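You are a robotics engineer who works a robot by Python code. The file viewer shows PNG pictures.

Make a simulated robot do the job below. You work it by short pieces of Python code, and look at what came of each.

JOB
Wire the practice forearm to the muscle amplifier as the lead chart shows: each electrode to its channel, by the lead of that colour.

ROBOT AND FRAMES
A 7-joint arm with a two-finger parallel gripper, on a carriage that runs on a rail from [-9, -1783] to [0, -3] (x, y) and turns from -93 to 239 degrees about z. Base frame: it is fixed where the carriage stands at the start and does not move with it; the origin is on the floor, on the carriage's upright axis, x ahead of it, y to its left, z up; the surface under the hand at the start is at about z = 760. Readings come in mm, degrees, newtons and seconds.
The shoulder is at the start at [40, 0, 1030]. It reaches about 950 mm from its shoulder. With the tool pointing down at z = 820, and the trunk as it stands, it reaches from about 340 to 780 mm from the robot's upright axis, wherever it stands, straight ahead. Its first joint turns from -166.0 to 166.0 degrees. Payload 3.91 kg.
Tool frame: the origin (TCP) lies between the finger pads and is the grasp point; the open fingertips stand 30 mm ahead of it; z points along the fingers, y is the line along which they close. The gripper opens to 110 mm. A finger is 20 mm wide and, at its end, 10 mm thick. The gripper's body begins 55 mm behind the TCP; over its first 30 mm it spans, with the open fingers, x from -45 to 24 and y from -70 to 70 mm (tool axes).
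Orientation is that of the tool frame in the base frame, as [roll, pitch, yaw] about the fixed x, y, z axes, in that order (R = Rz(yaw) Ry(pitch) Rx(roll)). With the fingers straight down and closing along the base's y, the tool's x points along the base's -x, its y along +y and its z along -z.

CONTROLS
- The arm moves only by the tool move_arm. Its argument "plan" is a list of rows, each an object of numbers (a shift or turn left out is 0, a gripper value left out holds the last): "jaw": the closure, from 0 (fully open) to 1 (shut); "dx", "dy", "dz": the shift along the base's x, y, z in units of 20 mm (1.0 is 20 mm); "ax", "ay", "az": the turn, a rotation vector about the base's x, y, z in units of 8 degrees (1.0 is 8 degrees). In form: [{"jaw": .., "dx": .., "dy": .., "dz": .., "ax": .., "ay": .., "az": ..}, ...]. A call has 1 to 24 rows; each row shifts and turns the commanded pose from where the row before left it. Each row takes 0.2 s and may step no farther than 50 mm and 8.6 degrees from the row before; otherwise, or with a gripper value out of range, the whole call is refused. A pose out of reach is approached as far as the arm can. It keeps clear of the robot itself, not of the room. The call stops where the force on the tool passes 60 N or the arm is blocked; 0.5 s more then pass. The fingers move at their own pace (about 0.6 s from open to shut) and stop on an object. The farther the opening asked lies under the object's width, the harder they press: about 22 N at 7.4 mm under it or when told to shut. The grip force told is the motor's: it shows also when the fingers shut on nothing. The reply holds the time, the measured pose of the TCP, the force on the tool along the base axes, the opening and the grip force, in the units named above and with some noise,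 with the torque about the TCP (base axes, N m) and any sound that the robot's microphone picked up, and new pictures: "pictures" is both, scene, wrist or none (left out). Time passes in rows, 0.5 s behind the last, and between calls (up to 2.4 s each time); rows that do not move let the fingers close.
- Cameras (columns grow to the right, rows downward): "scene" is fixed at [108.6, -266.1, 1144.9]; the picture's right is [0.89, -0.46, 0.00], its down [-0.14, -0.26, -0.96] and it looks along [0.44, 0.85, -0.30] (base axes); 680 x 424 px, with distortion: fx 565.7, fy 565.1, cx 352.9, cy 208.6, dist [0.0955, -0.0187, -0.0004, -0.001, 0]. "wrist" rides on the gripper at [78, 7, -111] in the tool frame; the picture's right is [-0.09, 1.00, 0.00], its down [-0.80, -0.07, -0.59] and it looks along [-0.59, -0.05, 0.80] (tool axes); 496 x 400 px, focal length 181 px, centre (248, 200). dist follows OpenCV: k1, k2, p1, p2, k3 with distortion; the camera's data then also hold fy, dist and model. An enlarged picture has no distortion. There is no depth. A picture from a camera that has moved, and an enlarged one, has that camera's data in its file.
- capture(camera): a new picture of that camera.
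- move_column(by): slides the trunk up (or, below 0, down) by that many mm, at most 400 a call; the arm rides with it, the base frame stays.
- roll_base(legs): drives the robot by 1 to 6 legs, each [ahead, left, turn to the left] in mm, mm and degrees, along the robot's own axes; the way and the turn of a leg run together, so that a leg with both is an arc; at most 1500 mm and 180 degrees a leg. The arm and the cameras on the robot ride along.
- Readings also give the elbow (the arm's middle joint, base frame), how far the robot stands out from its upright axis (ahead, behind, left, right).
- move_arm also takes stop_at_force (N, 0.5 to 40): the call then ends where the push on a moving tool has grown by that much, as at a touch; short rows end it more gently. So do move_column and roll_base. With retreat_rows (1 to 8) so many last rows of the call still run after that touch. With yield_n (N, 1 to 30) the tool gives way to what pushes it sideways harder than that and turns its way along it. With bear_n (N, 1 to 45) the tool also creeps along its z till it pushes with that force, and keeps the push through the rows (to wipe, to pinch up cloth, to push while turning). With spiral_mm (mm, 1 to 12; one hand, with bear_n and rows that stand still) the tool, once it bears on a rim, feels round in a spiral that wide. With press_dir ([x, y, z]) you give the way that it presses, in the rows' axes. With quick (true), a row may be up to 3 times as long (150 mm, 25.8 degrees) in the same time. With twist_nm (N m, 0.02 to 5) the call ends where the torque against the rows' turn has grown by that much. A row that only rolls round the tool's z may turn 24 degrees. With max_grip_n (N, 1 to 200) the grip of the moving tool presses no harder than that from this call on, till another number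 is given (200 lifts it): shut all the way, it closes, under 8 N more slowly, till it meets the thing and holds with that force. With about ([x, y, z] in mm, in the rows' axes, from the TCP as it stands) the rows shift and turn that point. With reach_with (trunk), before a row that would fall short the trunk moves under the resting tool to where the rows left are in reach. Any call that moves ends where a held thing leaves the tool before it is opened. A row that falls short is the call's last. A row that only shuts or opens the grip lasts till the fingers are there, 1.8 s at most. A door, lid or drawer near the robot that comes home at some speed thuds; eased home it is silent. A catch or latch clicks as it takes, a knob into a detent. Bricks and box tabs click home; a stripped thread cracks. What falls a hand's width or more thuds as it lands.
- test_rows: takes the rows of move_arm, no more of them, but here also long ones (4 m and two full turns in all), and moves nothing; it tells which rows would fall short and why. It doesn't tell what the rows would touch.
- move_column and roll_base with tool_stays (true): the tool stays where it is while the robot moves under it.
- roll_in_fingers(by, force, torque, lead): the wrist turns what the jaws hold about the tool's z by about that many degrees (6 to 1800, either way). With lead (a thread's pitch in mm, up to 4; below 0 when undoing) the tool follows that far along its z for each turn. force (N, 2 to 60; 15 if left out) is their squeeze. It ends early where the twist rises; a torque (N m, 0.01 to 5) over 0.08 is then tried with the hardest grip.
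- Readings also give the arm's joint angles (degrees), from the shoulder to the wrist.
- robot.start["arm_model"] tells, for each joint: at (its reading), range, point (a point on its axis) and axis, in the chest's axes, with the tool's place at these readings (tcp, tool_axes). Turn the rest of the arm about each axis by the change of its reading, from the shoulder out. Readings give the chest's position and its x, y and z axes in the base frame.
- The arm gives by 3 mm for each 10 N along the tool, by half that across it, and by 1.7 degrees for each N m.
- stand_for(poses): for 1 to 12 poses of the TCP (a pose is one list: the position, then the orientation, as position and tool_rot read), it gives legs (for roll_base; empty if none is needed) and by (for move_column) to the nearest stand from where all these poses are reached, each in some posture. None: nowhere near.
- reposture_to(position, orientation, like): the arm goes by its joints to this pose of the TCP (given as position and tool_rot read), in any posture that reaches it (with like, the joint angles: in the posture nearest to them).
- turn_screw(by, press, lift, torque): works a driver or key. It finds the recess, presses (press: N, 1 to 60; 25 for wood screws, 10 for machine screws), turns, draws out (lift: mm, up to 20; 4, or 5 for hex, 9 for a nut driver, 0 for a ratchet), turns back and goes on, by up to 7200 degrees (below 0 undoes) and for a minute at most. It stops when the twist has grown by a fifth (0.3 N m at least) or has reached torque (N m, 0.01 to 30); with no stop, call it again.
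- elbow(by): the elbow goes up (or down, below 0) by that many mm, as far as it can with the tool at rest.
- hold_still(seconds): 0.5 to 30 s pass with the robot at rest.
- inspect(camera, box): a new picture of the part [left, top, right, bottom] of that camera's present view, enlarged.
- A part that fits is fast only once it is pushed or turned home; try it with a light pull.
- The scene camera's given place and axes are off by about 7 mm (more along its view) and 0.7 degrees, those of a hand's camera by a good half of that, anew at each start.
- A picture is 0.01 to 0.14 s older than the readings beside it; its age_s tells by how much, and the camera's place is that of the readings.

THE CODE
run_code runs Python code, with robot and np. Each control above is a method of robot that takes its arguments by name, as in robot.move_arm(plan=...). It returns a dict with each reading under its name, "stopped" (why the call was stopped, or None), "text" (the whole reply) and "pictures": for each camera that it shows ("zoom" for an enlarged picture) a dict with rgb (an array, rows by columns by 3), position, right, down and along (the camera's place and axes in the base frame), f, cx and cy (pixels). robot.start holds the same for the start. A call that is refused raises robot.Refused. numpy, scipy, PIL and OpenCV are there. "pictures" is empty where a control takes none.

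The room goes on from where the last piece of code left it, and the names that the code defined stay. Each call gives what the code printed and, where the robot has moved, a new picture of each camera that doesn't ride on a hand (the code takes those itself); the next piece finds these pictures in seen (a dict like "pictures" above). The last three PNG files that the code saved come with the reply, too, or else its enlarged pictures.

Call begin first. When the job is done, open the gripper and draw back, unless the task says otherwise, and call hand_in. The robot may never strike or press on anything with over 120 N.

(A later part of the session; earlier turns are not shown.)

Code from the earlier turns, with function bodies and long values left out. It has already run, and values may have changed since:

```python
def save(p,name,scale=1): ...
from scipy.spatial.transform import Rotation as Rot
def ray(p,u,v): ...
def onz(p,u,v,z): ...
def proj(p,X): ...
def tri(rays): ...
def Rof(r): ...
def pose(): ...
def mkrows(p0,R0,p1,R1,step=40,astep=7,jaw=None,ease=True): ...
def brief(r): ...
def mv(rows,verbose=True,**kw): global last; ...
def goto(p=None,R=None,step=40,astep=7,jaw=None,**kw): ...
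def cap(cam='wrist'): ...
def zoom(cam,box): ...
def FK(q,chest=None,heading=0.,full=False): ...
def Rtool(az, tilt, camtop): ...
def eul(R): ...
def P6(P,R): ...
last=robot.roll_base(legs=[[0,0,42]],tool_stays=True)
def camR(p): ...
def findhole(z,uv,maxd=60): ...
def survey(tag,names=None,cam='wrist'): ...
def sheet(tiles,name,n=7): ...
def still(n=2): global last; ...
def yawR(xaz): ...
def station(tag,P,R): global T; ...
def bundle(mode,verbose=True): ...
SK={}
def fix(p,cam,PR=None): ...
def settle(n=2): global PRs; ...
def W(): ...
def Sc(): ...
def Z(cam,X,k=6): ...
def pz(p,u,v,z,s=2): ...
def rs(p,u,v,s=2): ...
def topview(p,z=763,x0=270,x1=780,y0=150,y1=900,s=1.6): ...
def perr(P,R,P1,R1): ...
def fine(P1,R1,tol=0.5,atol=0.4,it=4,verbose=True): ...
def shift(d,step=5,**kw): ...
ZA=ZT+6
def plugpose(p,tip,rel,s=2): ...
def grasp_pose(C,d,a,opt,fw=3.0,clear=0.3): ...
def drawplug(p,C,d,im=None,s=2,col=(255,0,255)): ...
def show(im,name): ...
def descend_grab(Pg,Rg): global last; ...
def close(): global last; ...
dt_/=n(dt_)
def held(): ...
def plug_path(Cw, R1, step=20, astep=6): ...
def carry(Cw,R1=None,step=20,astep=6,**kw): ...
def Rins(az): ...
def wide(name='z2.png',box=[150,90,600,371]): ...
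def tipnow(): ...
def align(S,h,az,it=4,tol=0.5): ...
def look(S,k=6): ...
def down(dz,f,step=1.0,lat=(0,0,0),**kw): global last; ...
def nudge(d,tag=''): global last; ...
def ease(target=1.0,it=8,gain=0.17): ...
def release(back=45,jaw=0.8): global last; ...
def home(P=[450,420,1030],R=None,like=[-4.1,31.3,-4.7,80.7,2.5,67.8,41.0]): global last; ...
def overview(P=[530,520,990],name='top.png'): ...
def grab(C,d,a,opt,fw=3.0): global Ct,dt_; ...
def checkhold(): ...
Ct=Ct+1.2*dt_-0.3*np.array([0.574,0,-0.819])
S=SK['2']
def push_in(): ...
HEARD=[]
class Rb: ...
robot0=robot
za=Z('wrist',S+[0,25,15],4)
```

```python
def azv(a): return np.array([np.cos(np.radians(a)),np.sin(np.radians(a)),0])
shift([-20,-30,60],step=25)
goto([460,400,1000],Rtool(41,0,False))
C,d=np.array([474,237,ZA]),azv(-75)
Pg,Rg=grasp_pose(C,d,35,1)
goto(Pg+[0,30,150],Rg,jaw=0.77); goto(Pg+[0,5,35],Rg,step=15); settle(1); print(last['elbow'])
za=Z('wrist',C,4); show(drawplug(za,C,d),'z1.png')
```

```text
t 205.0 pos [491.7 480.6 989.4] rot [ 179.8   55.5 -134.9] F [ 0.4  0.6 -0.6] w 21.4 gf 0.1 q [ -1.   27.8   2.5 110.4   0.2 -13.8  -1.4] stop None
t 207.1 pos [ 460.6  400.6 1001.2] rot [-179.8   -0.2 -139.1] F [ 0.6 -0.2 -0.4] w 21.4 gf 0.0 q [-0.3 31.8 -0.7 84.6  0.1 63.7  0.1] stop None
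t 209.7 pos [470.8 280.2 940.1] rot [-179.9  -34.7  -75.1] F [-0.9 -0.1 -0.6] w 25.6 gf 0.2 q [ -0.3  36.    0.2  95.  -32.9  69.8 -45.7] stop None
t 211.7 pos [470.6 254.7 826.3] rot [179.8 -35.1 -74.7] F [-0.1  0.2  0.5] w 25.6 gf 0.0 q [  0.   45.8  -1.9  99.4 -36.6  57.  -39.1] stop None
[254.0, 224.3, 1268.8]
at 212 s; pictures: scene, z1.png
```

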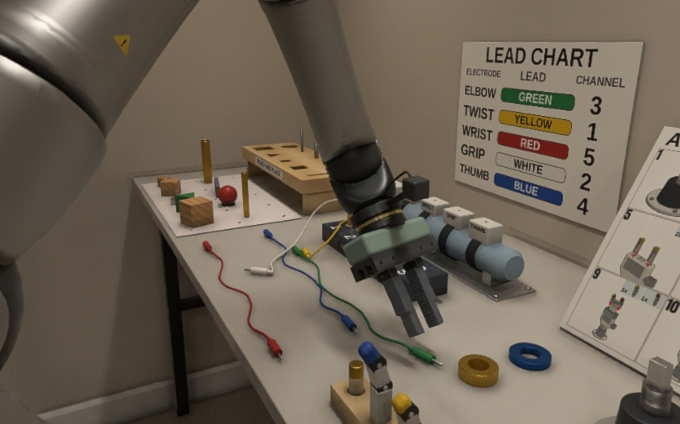

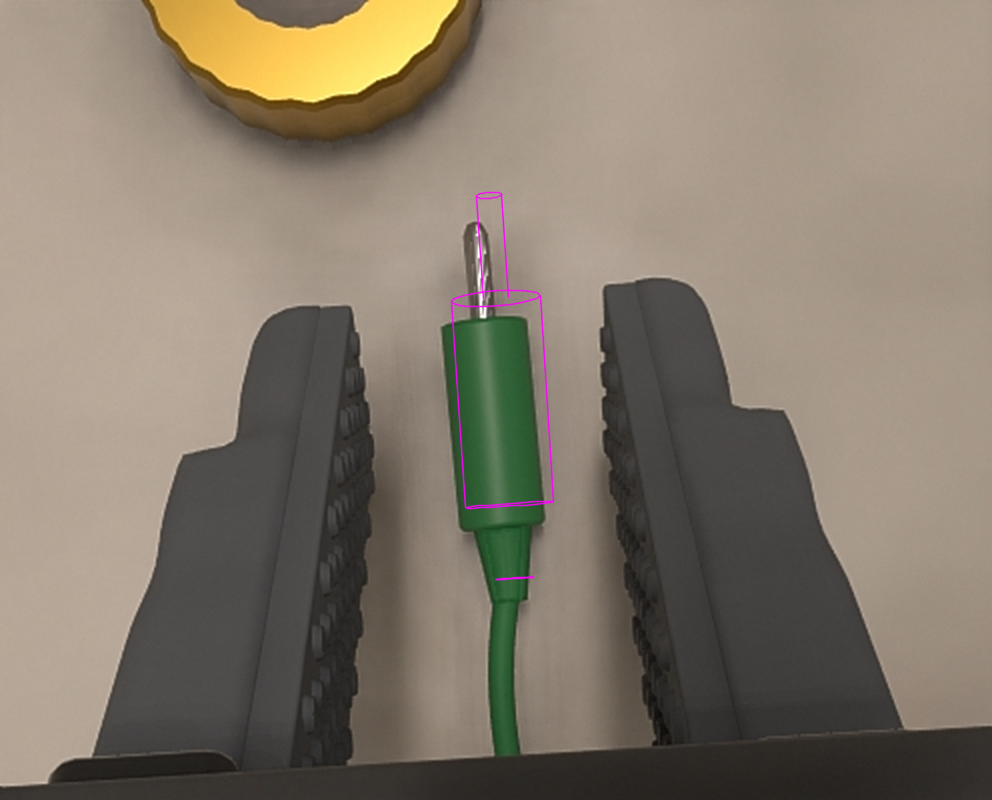

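```python
C,d=plugpose(za,(474,221),(510,601)); print(C,d)
grab(C,d,35,1)
shift([0,0,35],step=6); za,zs=checkhold()
```

```text
len 51.76766383075398
[474.53 240.5  766.2 ] [ 0.29 -0.96  0.  ]
t 212.7 pos [471.  255.4 819.9] rot [-179.8  -34.7  -73.7] F [-0.1 -0.4 -0.5] w 25.6 gf 0.1 q [ -0.1  46.   -2.1 100.2 -37.4  55.4 -38.8] stop None
t 214.1 pos [470.6 253.  797.9] rot [-180.   -35.2  -73.5] F [ 0.3  0.2 -0.2] w 25.6 gf 0.1 q [ -0.7  48.6  -2.7 100.1 -38.4  53.6 -37.2] stop None
touch [-1.77  0.28  0.09] stopped in row 10: the force on the tool changed by as much as was asked; the commanded pose now lies on the row's line, as far along as the tool got
rest [-1.77  0.18  0.09] [0.06, 0.25, -0.35] [0.19 0.06 0.09]
t 218.9 pos [468.7 254.3 791. ] rot [-180.   -35.2  -73.5] F [-0.3 -0.3 -0.7] w 10.6 gf 20.2 q [ -0.9  49.6  -2.8  99.8 -38.5  53.1 -36.7] stop None
plug in hand [-2.13 -1.67 28.85]
[0.82 0.   0.58]
t 221.0 pos [468.  255.  825.8] rot [-180.   -35.2  -73.5] F [0.9 0.3 0.1] w 10.6 gf 19.6 q [ -0.5  45.4  -2.3 100.6 -37.6  55.9 -38.9] stop None
at 222 s; pictures: scene, z1.png, z2.png
```

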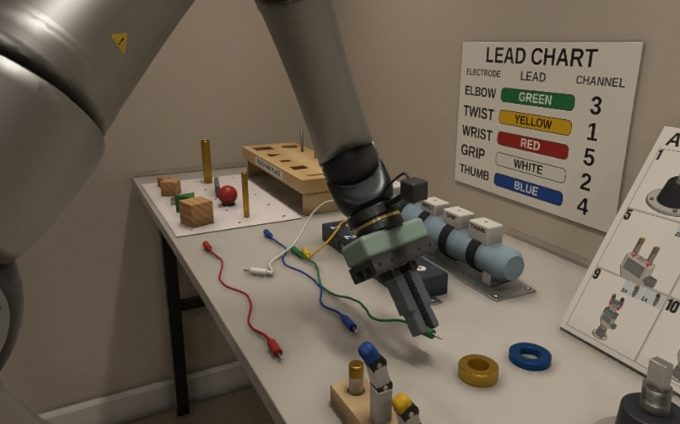

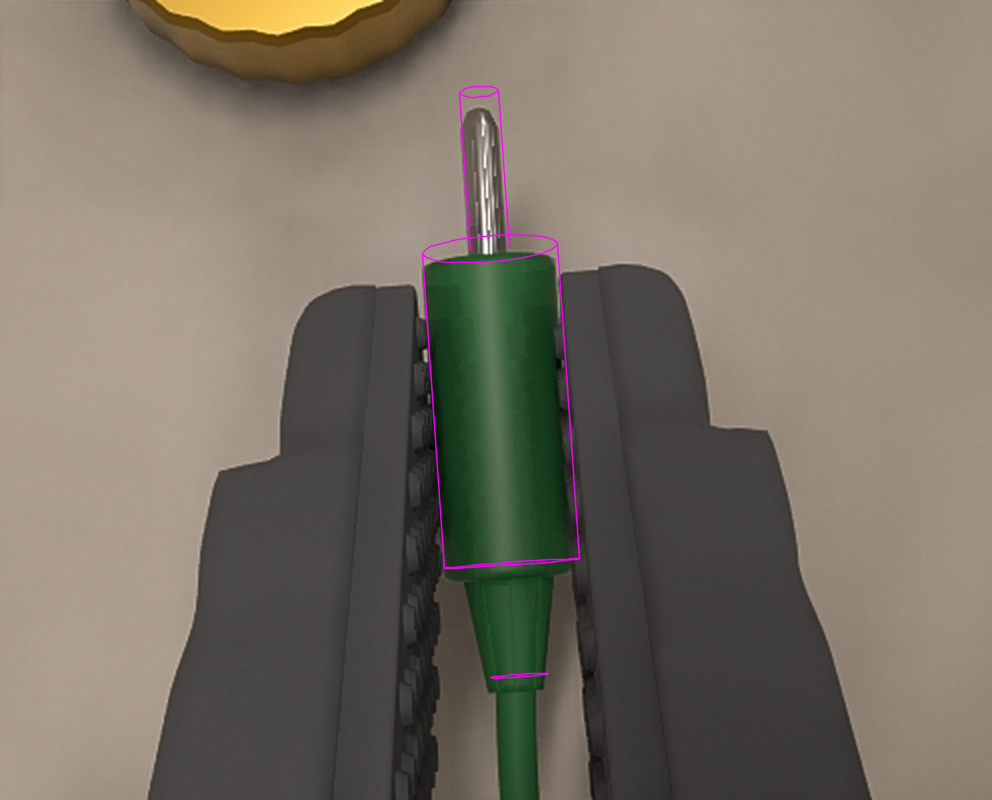

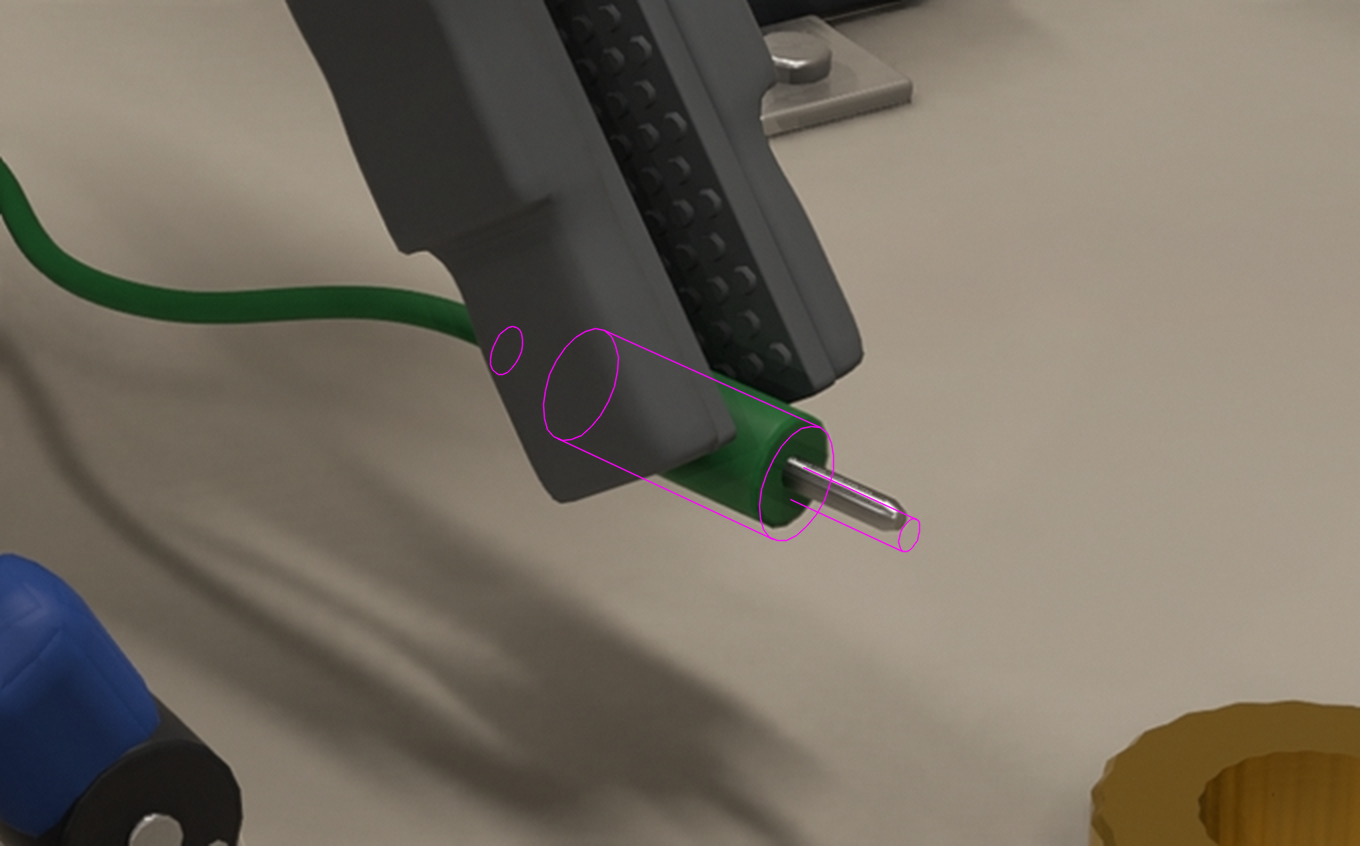

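```python
def setnorm(ax=0.,nrm=-24.1):
    global Ct
    up=np.array([abs(dt_[2]),0,-abs(dt_[0])])*np.array([np.sign(dt_[0]),1,1])
    Ct=Ct+ax*dt_; Ct=Ct+(nrm-Ct@up)*up; print('Ct',Ct,'axial',Ct@dt_)
setnorm(-1.4)
carry([470,215,860],None,step=8); settle(1); zs=wide('z1.png')
carry([470,160,895],None,step=8); settle(1); zs=wide()
```

```text
Ct [-2.87  0.   27.47] axial 13.486909168362558
t 223.9 pos [467.9 228.1 884.3] rot [-180.   -35.2  -73.5] F [-0.6 -0.7 -0.1] w 10.6 gf 20.1 q [  1.4  37.   -2.6 104.8 -37.3  58.4 -43.2] stop None
t 226.5 pos [463.9 169.8 919.7] rot [-180.   -35.2  -73.5] F [ 0.   0.  -1.2] w 10.6 gf 20.0 q [  5.1  29.6  -4.3 111.4 -38.9  56.5 -47.3] stop None
at 227 s; pictures: scene, z1.png, z2.png
```

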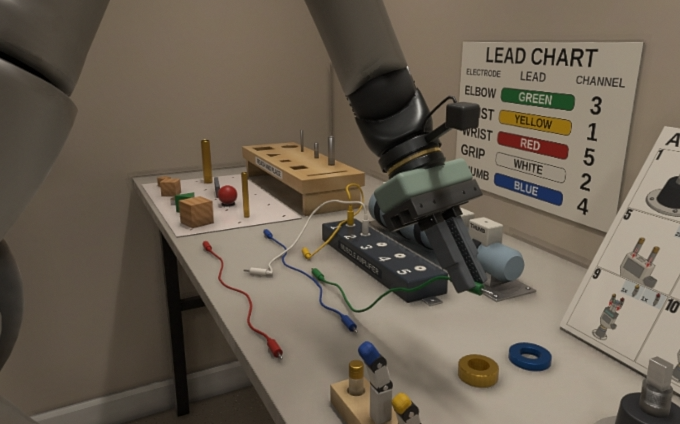

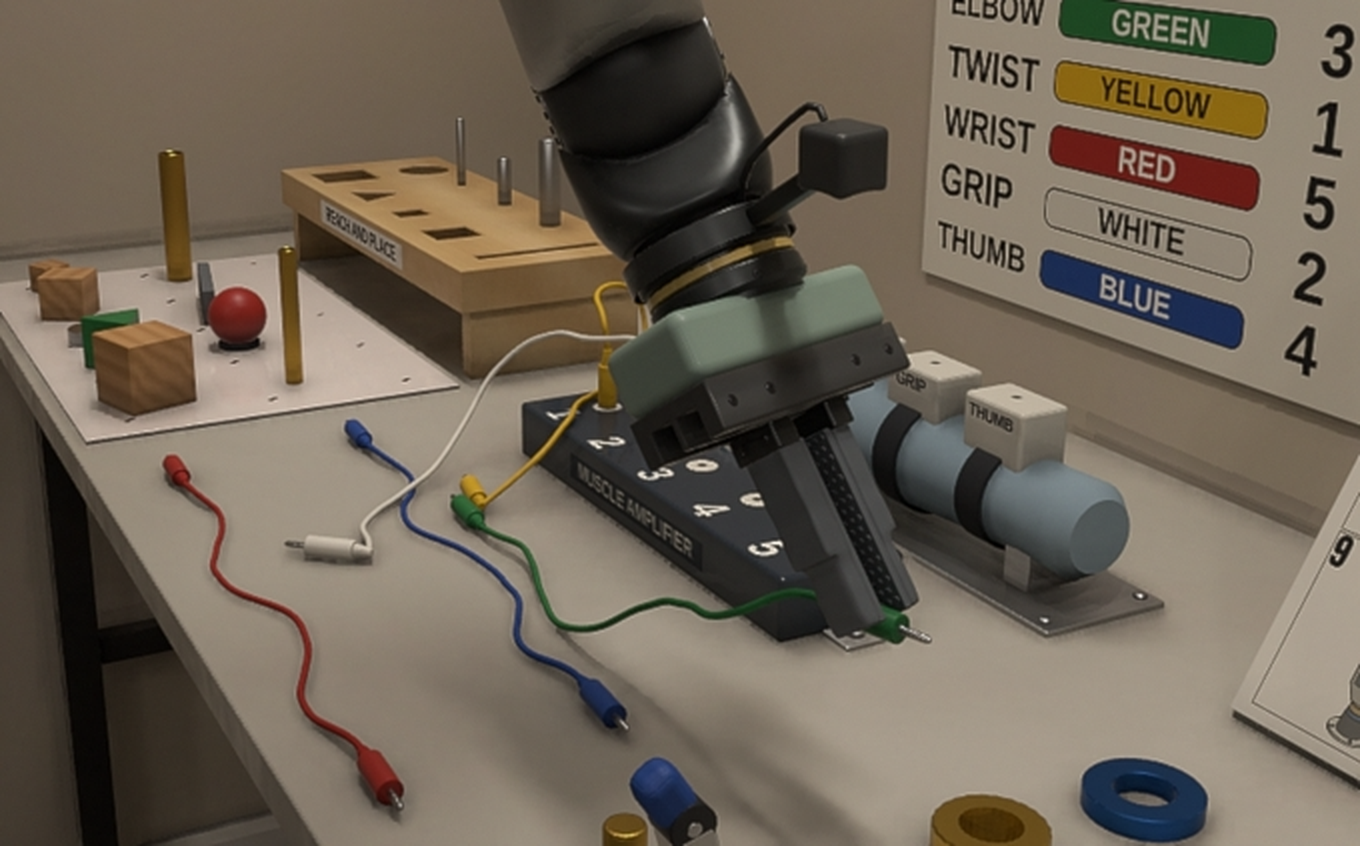

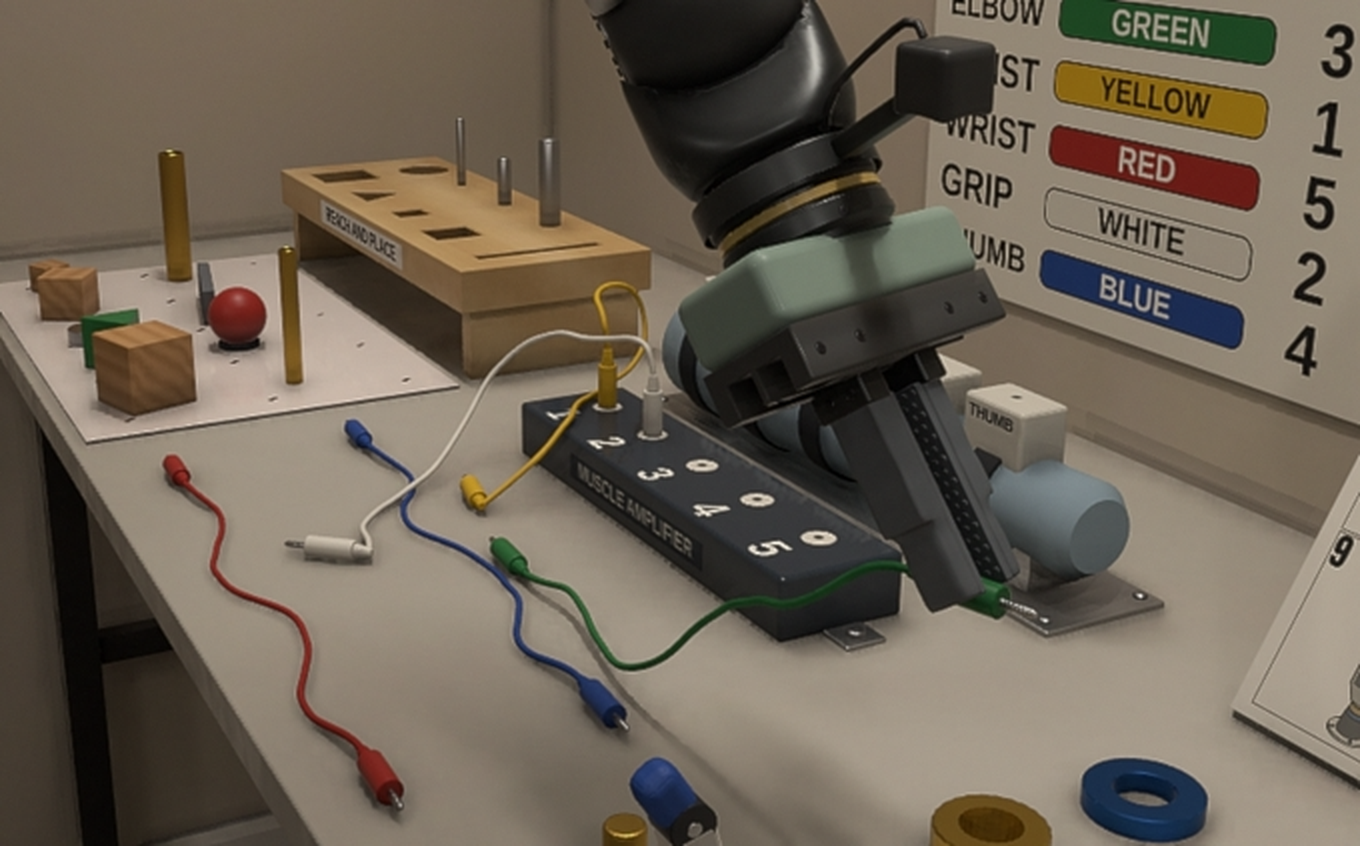

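```python
S=SK['3']
carry([510,215,930],Rtool(23,0,False),step=12); print(last['elbow'])
carry([555,290,935],Rins(27.5),step=12); print(last['elbow']); settle(1); zs=wide('z1.png')
carry([595,430,930],Rins(36),step=12)
carry([592,520,915],Rins(42),step=12); settle(1); zs=wide(); w=W(); save(w,'wa.png',2)
```

```text
t 230.4 pos [509.2 216.5 957. ] rot [ 179.9    0.  -157.2] F [-0.6 -0.6 -0.8] w 10.6 gf 20.1 q [ 13.9  27.2  -7.6 100.5   4.5  52.6  -5. ] stop None
[217.3, 117.0, 1349.0]
t 232.8 pos [533.4 277.2 950.1] rot [-179.5   54.6 -151.9] F [-0.5 -0.1  0.8] w 10.6 gf 20.2 q [ 26.3  24.1  12.8 127.2   5.5 -25.7 -10. ] stop None
[210.1, 84.1, 1359.5]
t 236.9 pos [574.7 415.  942.8] rot [-179.7   55.2 -144. ] F [-1.1 -0.5 -0.2] w 10.6 gf 20.0 q [ 13.4  35.6   9.9 106.8  11.7 -17.7 -15.9] stop None
t 238.9 pos [573.7 504.5 927.7] rot [-179.9   54.8 -137.6] F [-0.5  0.9 -0.1] w 10.6 gf 19.7 q [  6.9  42.9   9.1  94.8  12.3 -12.5 -17.7] stop None
at 239 s; pictures: scene, z1.png, z2.png, wa.png
```

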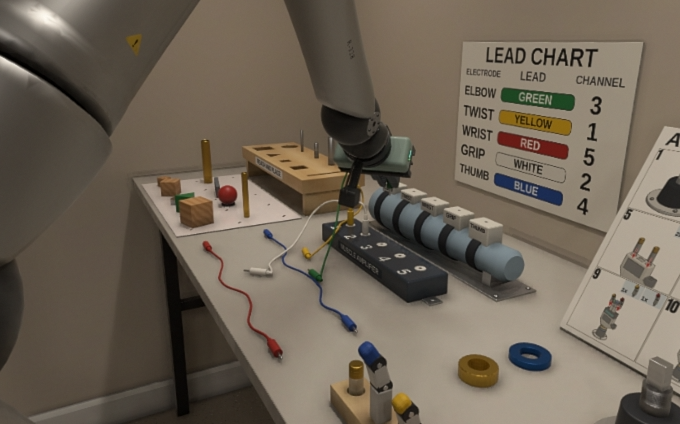

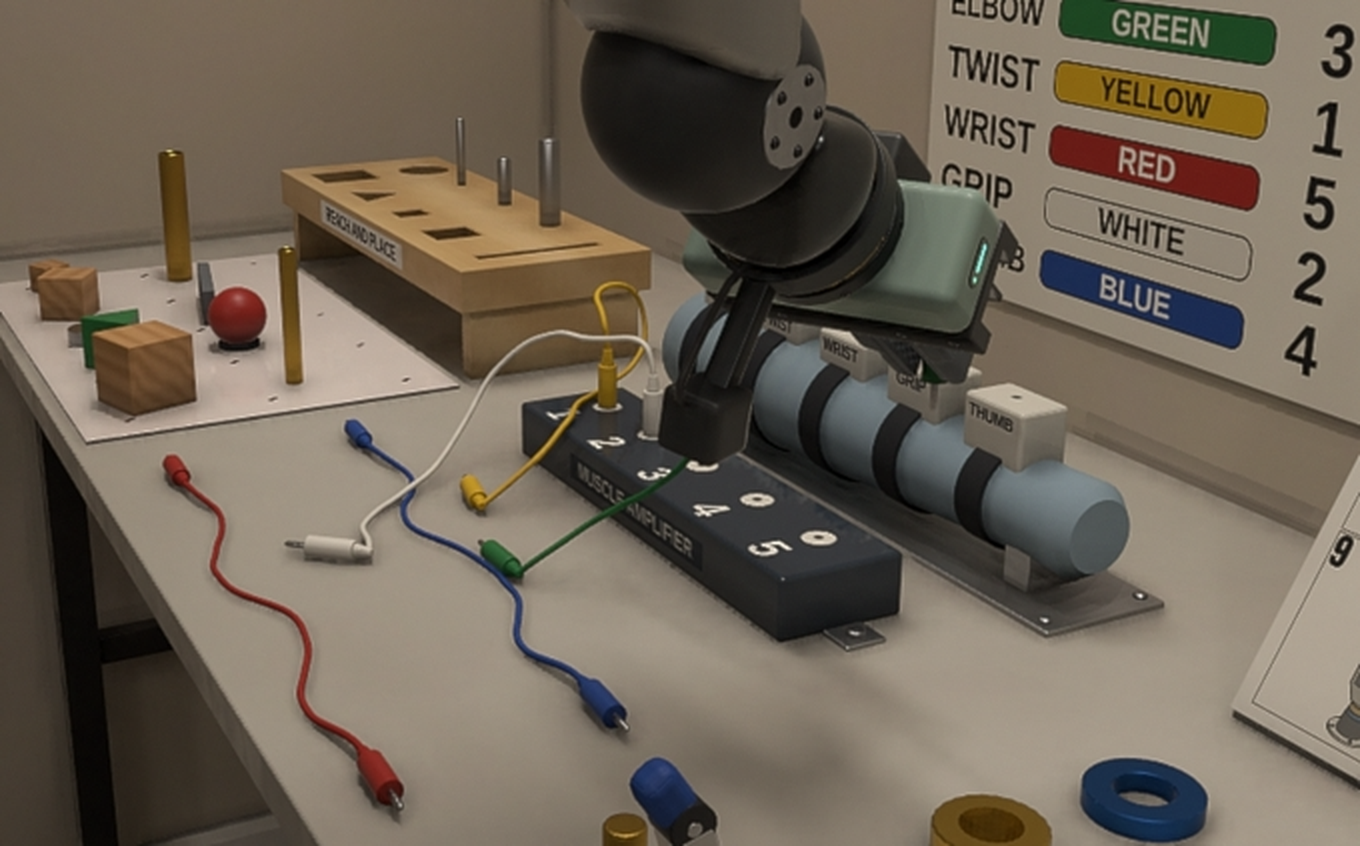

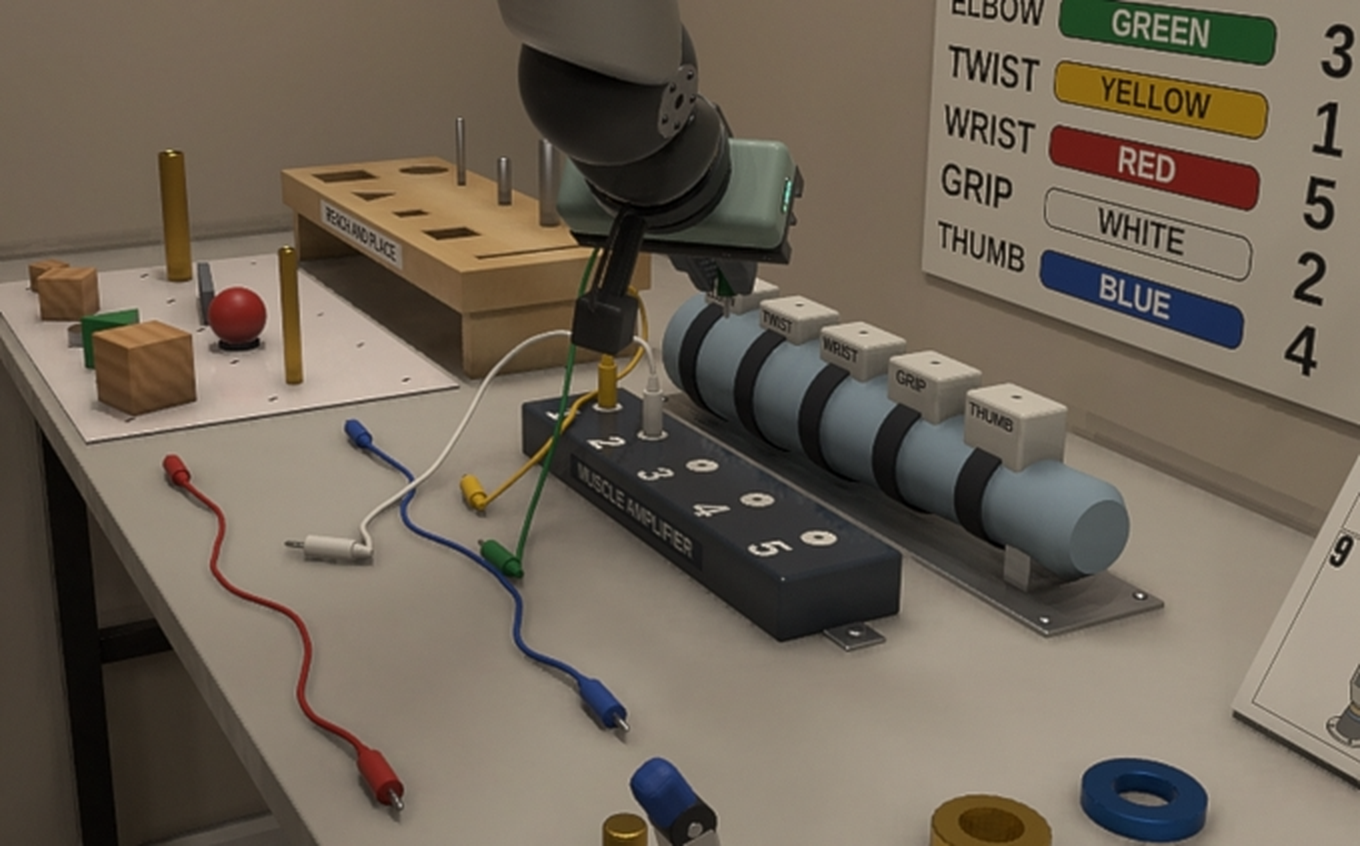

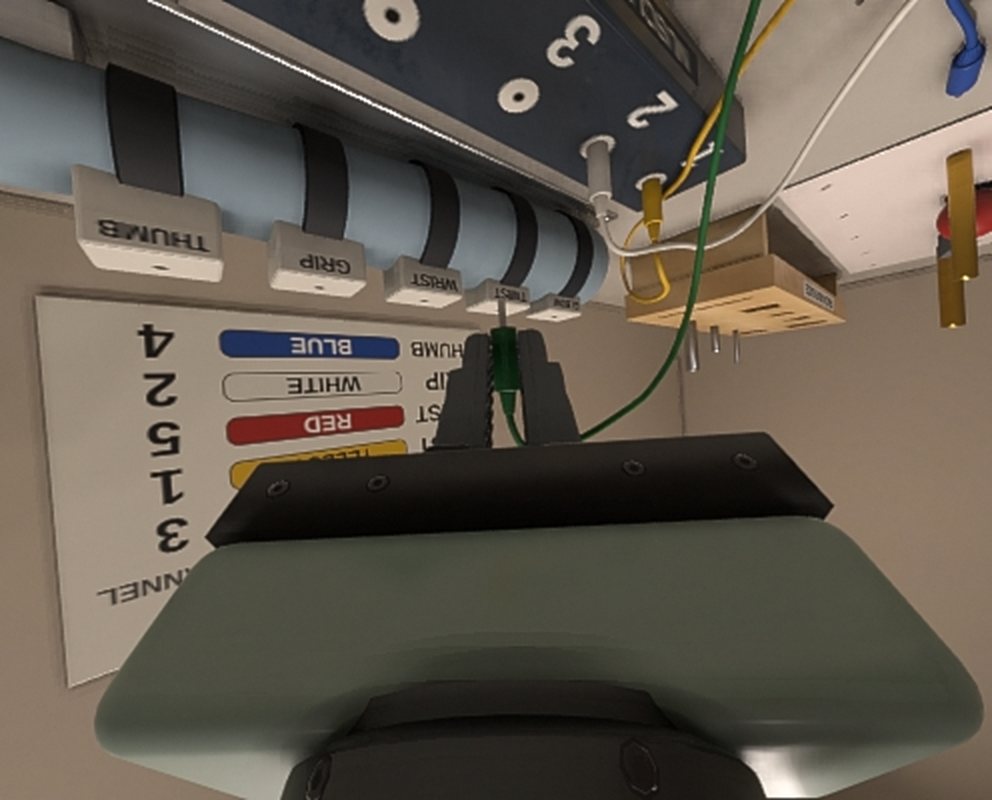

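```python
carry(S+[2,-6,70],Rins(42),step=8,stop_at_force=6)
carry(S+[0,0,34],Rins(42),step=6,stop_at_force=6)
align(S,3.5,42,it=3); zw,zs=look(S); wide('z3.png')
```

```text
t 241.9 pos [570.9 514.1 879.1] rot [-180.    54.8 -138.3] F [ 0.1 -0.6 -0.5] w 10.6 gf 20.1 q [  5.4  48.4   8.7  93.7  12.4 -17.1 -17.2] stop None
t 243.8 pos [568.1 517.2 843.1] rot [-180.    54.8 -138.3] F [0.  0.4 0. ] w 10.6 gf 19.4 q [  5.1  52.6   9.   92.8  11.7 -20.4 -16.9] stop None
align 3 err [0.21 1.07 0.59] lean 0.0 F [-0.01 -0.07  0.08] q [  5.7  52.9   9.6  92.7  10.8 -20.5 -16.8]
at 247 s; pictures: scene, z1.png, z2.png, z3.png
```

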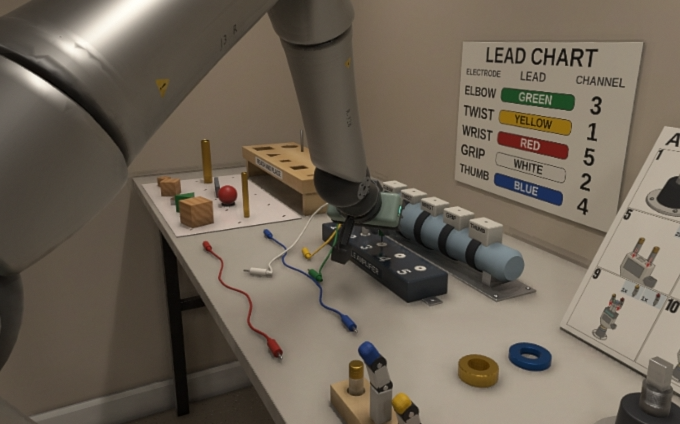

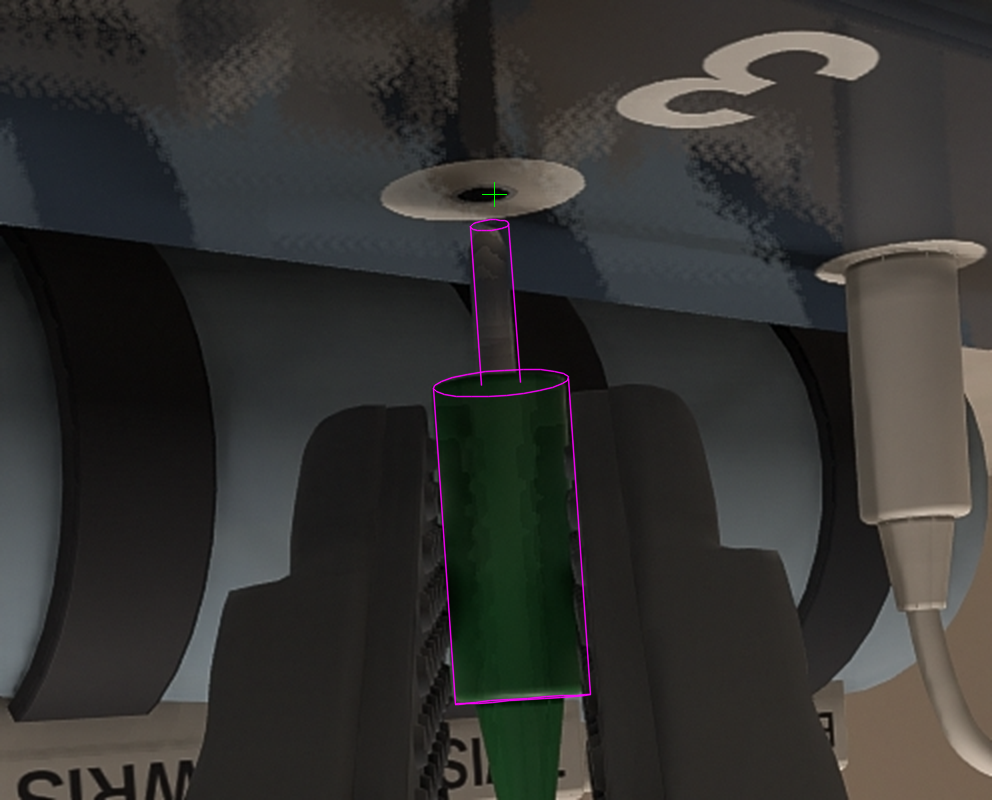

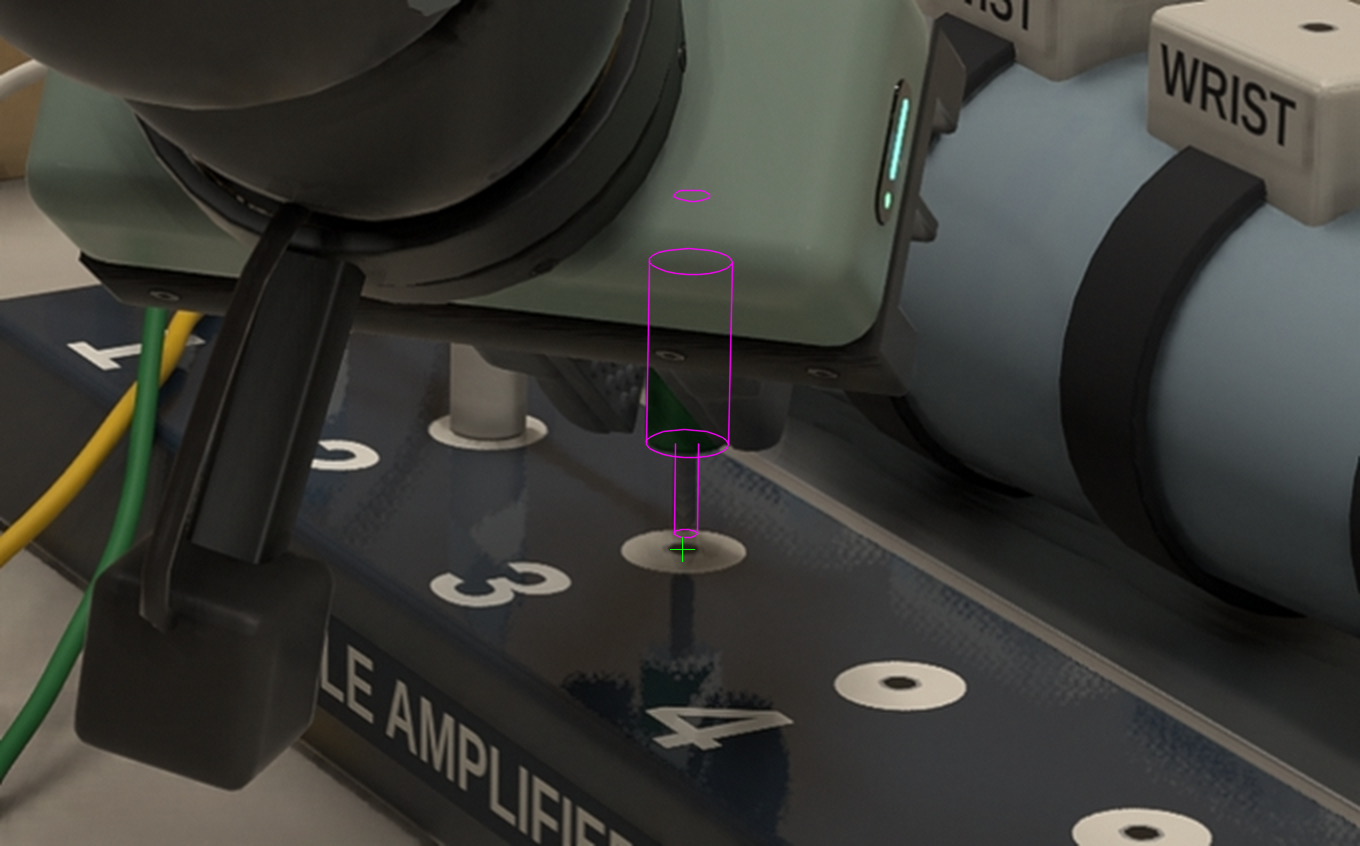

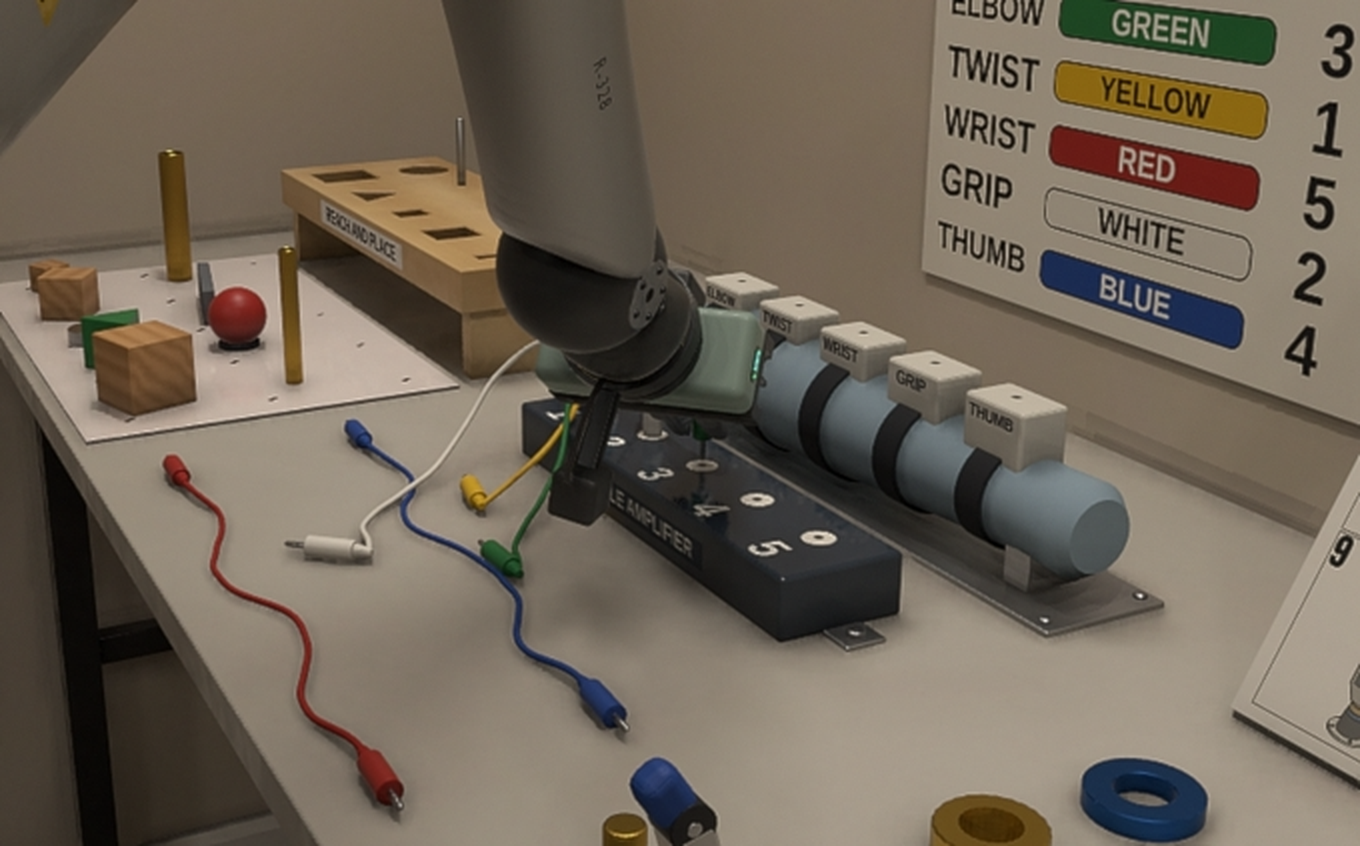

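```python
push_in(); zw,zs=look(S)
```

```text
down: tip-S [-0.66 -0.63 -4.54] F [-0.2  1.1  1.5] [0.1  0.13 1.54] T [0.05, -0.04, 0.03] w 10.6 stop  []
down: tip-S [ 0.16 -0.24 -6.59] F [-0.9  1.   1.6] [-1.07  1.18  1.85] T [0.06, 0.04, 0.05] w 10.6 stop  []
down: tip-S [-0.06 -0.72 -7.5 ] F [-0.9  0.5  3.3] [-1.24 -0.01  3.73] T [0.1, -0.01, -0.01] w 10.6 stop  []
down: tip-S [ 0.36 -0.53 -8.93] F [-2.9 -1.2  8.1] [-1.38 -0.2   8.02] T [0.13, -0.08, -0.01] w 10.6 stop  []
down: tip-S [  0.88   0.64 -14.08] F [-2.9 -2.5  7.7] [-1.91 -0.98  6.85] T [0.1, -0.1, 0.01] w 10.6 stop  ['heard: snap']
down: tip-S [ -1.29   0.42 -13.73] F [-2.8 -0.5  8.1] [-1.73 -0.58  8.3 ] T [0.13, -0.1, 0.03] w 10.6 stop  []
down: tip-S [ -1.28   0.4  -13.8 ] F [-3.  -1.2 14.4] [-2.29 -1.7  13.87] T [0.19, -0.16, 0.04] w 10.6 stop  []
at 259 s; pictures: scene, z1.png, z2.png
```

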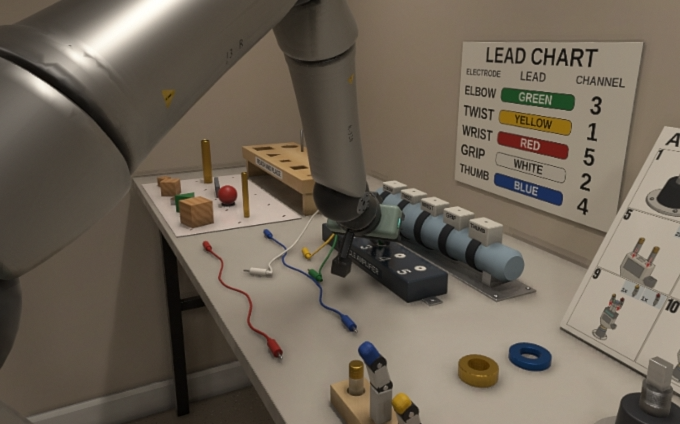

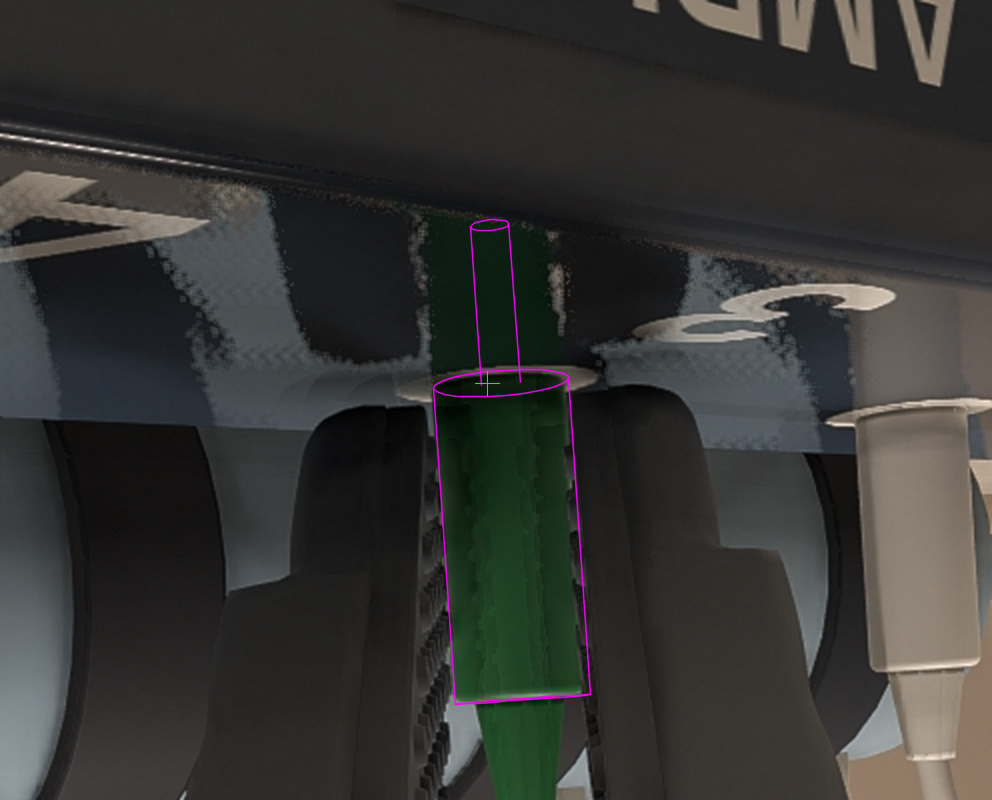

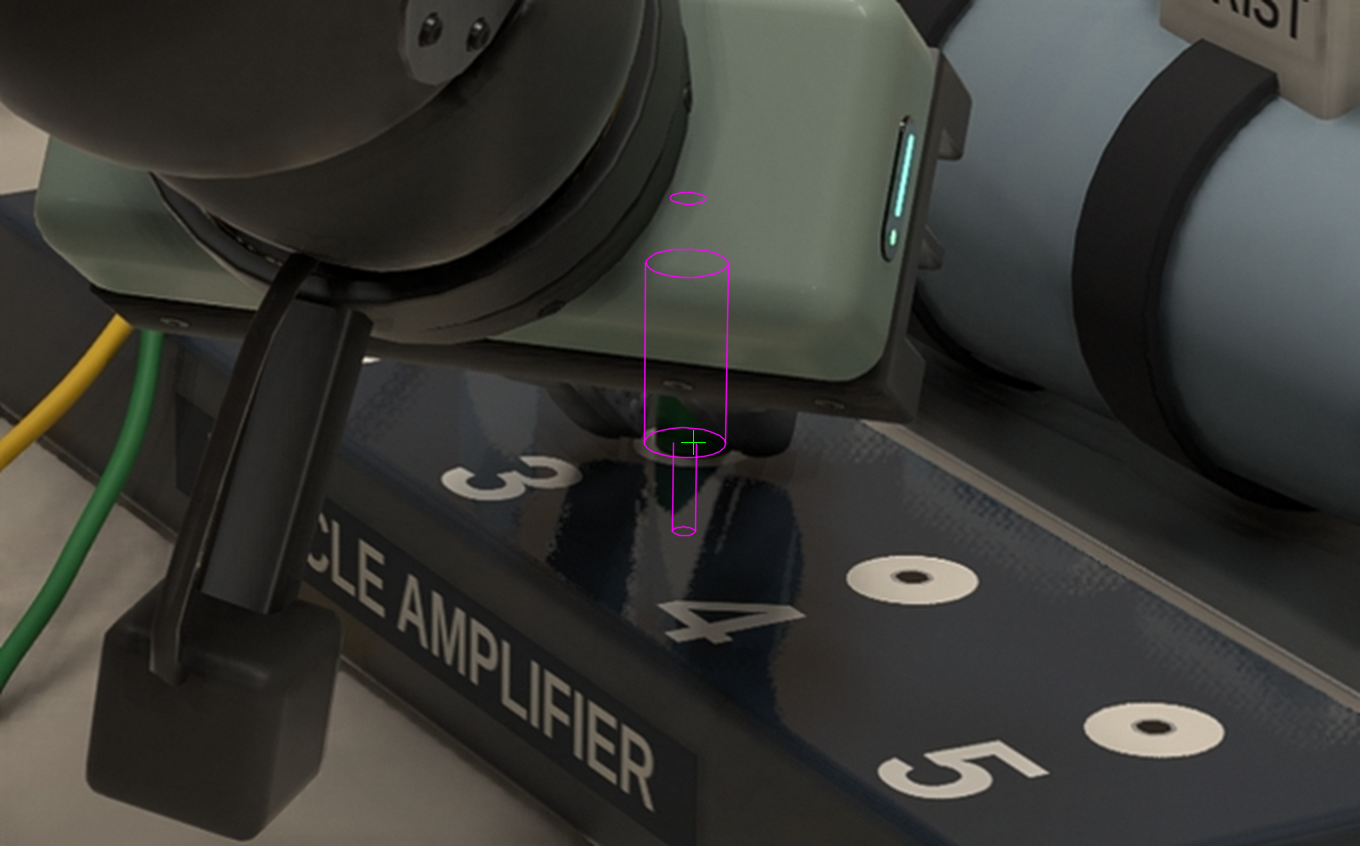

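```python
def still(n=2):
    global last
    P=[];Rs=[]
    for i in range(n):
        last=robot.hold_still(seconds=0.5); P.append(last['position']); Rs.append(Rof(last))
        for l in last['text'].split('\n'):
            if 'heard' in l: print('  >> (still)',l)
    return np.mean(P,0),Rot.from_matrix(Rs).mean().as_matrix()
def mv(rows,verbose=True,**kw):
    global last
    for i in range(0,len(rows),24):
        last=robot.move_arm(plan=rows[i:i+24],**kw)
        for l in last['text'].split('\n'):
            if 'heard' in l or 'short' in l: print('  >>',l)
        if last['stopped']: 
            print('STOPPED',last['stopped']); break
    if verbose: brief(last)
    return last
ease(-2.0); ease(1.0,it=2)
release()
shift([-40,-50,90],step=15); settle(1)
zs=wide('z3.png'); za=Z('wrist',S+[0,45,15],3); save(za,'z2.png',2)
shift([-20,-30,60],step=25)
goto([450,370,1000],Rtool(39,0,False))
C,d=np.array([428,358,ZA]),azv(-92)
Pg,Rg=grasp_pose(C,d,35,1)
goto(Pg+[0,0,150],Rg,jaw=0.77); goto(Pg+[0,3,35],Rg,step=15); settle(1); print(last['elbow'])
za=Z('wrist',C,4); show(drawplug(za,C,d),'z1.png')
```

```text
ease tip-S [ -1.31   0.32 -13.85] F [0.82 0.87 9.45]
ease tip-S [ -1.39   0.52 -13.83] F [-0.22 -0.58  7.1 ]
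ease tip-S [ -1.48   0.5  -13.78] F [-0.33  0.32  5.14]
ease tip-S [ -1.48   0.5  -13.78] F [1.7  1.46 2.98]
ease tip-S [ -1.43   0.45 -13.82] F [1.94 2.21 1.47]
ease tip-S [ -1.46   0.36 -13.7 ] F [ 3.28 -0.75 -0.52]
ease tip-S [ -1.51   0.42 -13.74] F [ 2.34 -1.55 -0.15]
ease tip-S [ -1.6    0.41 -13.73] F [ 0.7  -0.46 -2.04]
ease tip-S [ -1.57   0.39 -13.73] F [-1.1  -0.39 -0.69]
ease tip-S [ -1.52   0.45 -13.73] F [-2.57  0.71 -0.42]
t 273.6 pos [541.5 493.2 848.4] rot [ 179.7   54.8 -137.8] F [-0.8 -0.4  0.6] w 21.7 gf 0.0 q [  8.   48.8  12.  101.1  10.  -24.6 -17. ] stop None
t 275.6 pos [501.4 443.8 936.9] rot [ 179.7   54.7 -137.8] F [0.7 2.  0. ] w 21.7 gf 0.1 q [ 11.3  32.4  13.5 114.7   9.2 -21.4 -14.9] stop None
t 277.2 pos [482.8 411.7 997.8] rot [ 179.7   54.7 -137.8] F [ 0.7  0.6 -0.6] w 21.7 gf 0.1 q [ 14.9  21.6  15.6 119.9   7.4 -15.7 -12.5] stop None
t 279.4 pos [ 447.9  370.9 1001.3] rot [-179.7   -0.1 -141.2] F [0.4 1.  0.2] w 21.7 gf 0.1 q [ -7.2  28.1 -12.1  91.6   6.2  60.9  -4.1] stop None
t 281.6 pos [429.6 373.2 940.2] rot [179.8 -35.  -91.9] F [ 0.1  0.1 -0.7] w 25.0 gf 0.0 q [-13.2  44.9  -8.9  78.7 -15.9  84.3 -35.8] stop None
t 283.6 pos [428.5 373.8 827.4] rot [179.8 -34.9 -92.1] F [ 0.4 -0.4  0.2] w 25.0 gf 0.2 q [-12.8  54.9  -8.1  79.8 -15.5  73.9 -31.9] stop None
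[229.1, 292.3, 1216.7]
at 284 s; pictures: scene, z3.png, z2.png, z1.png
```

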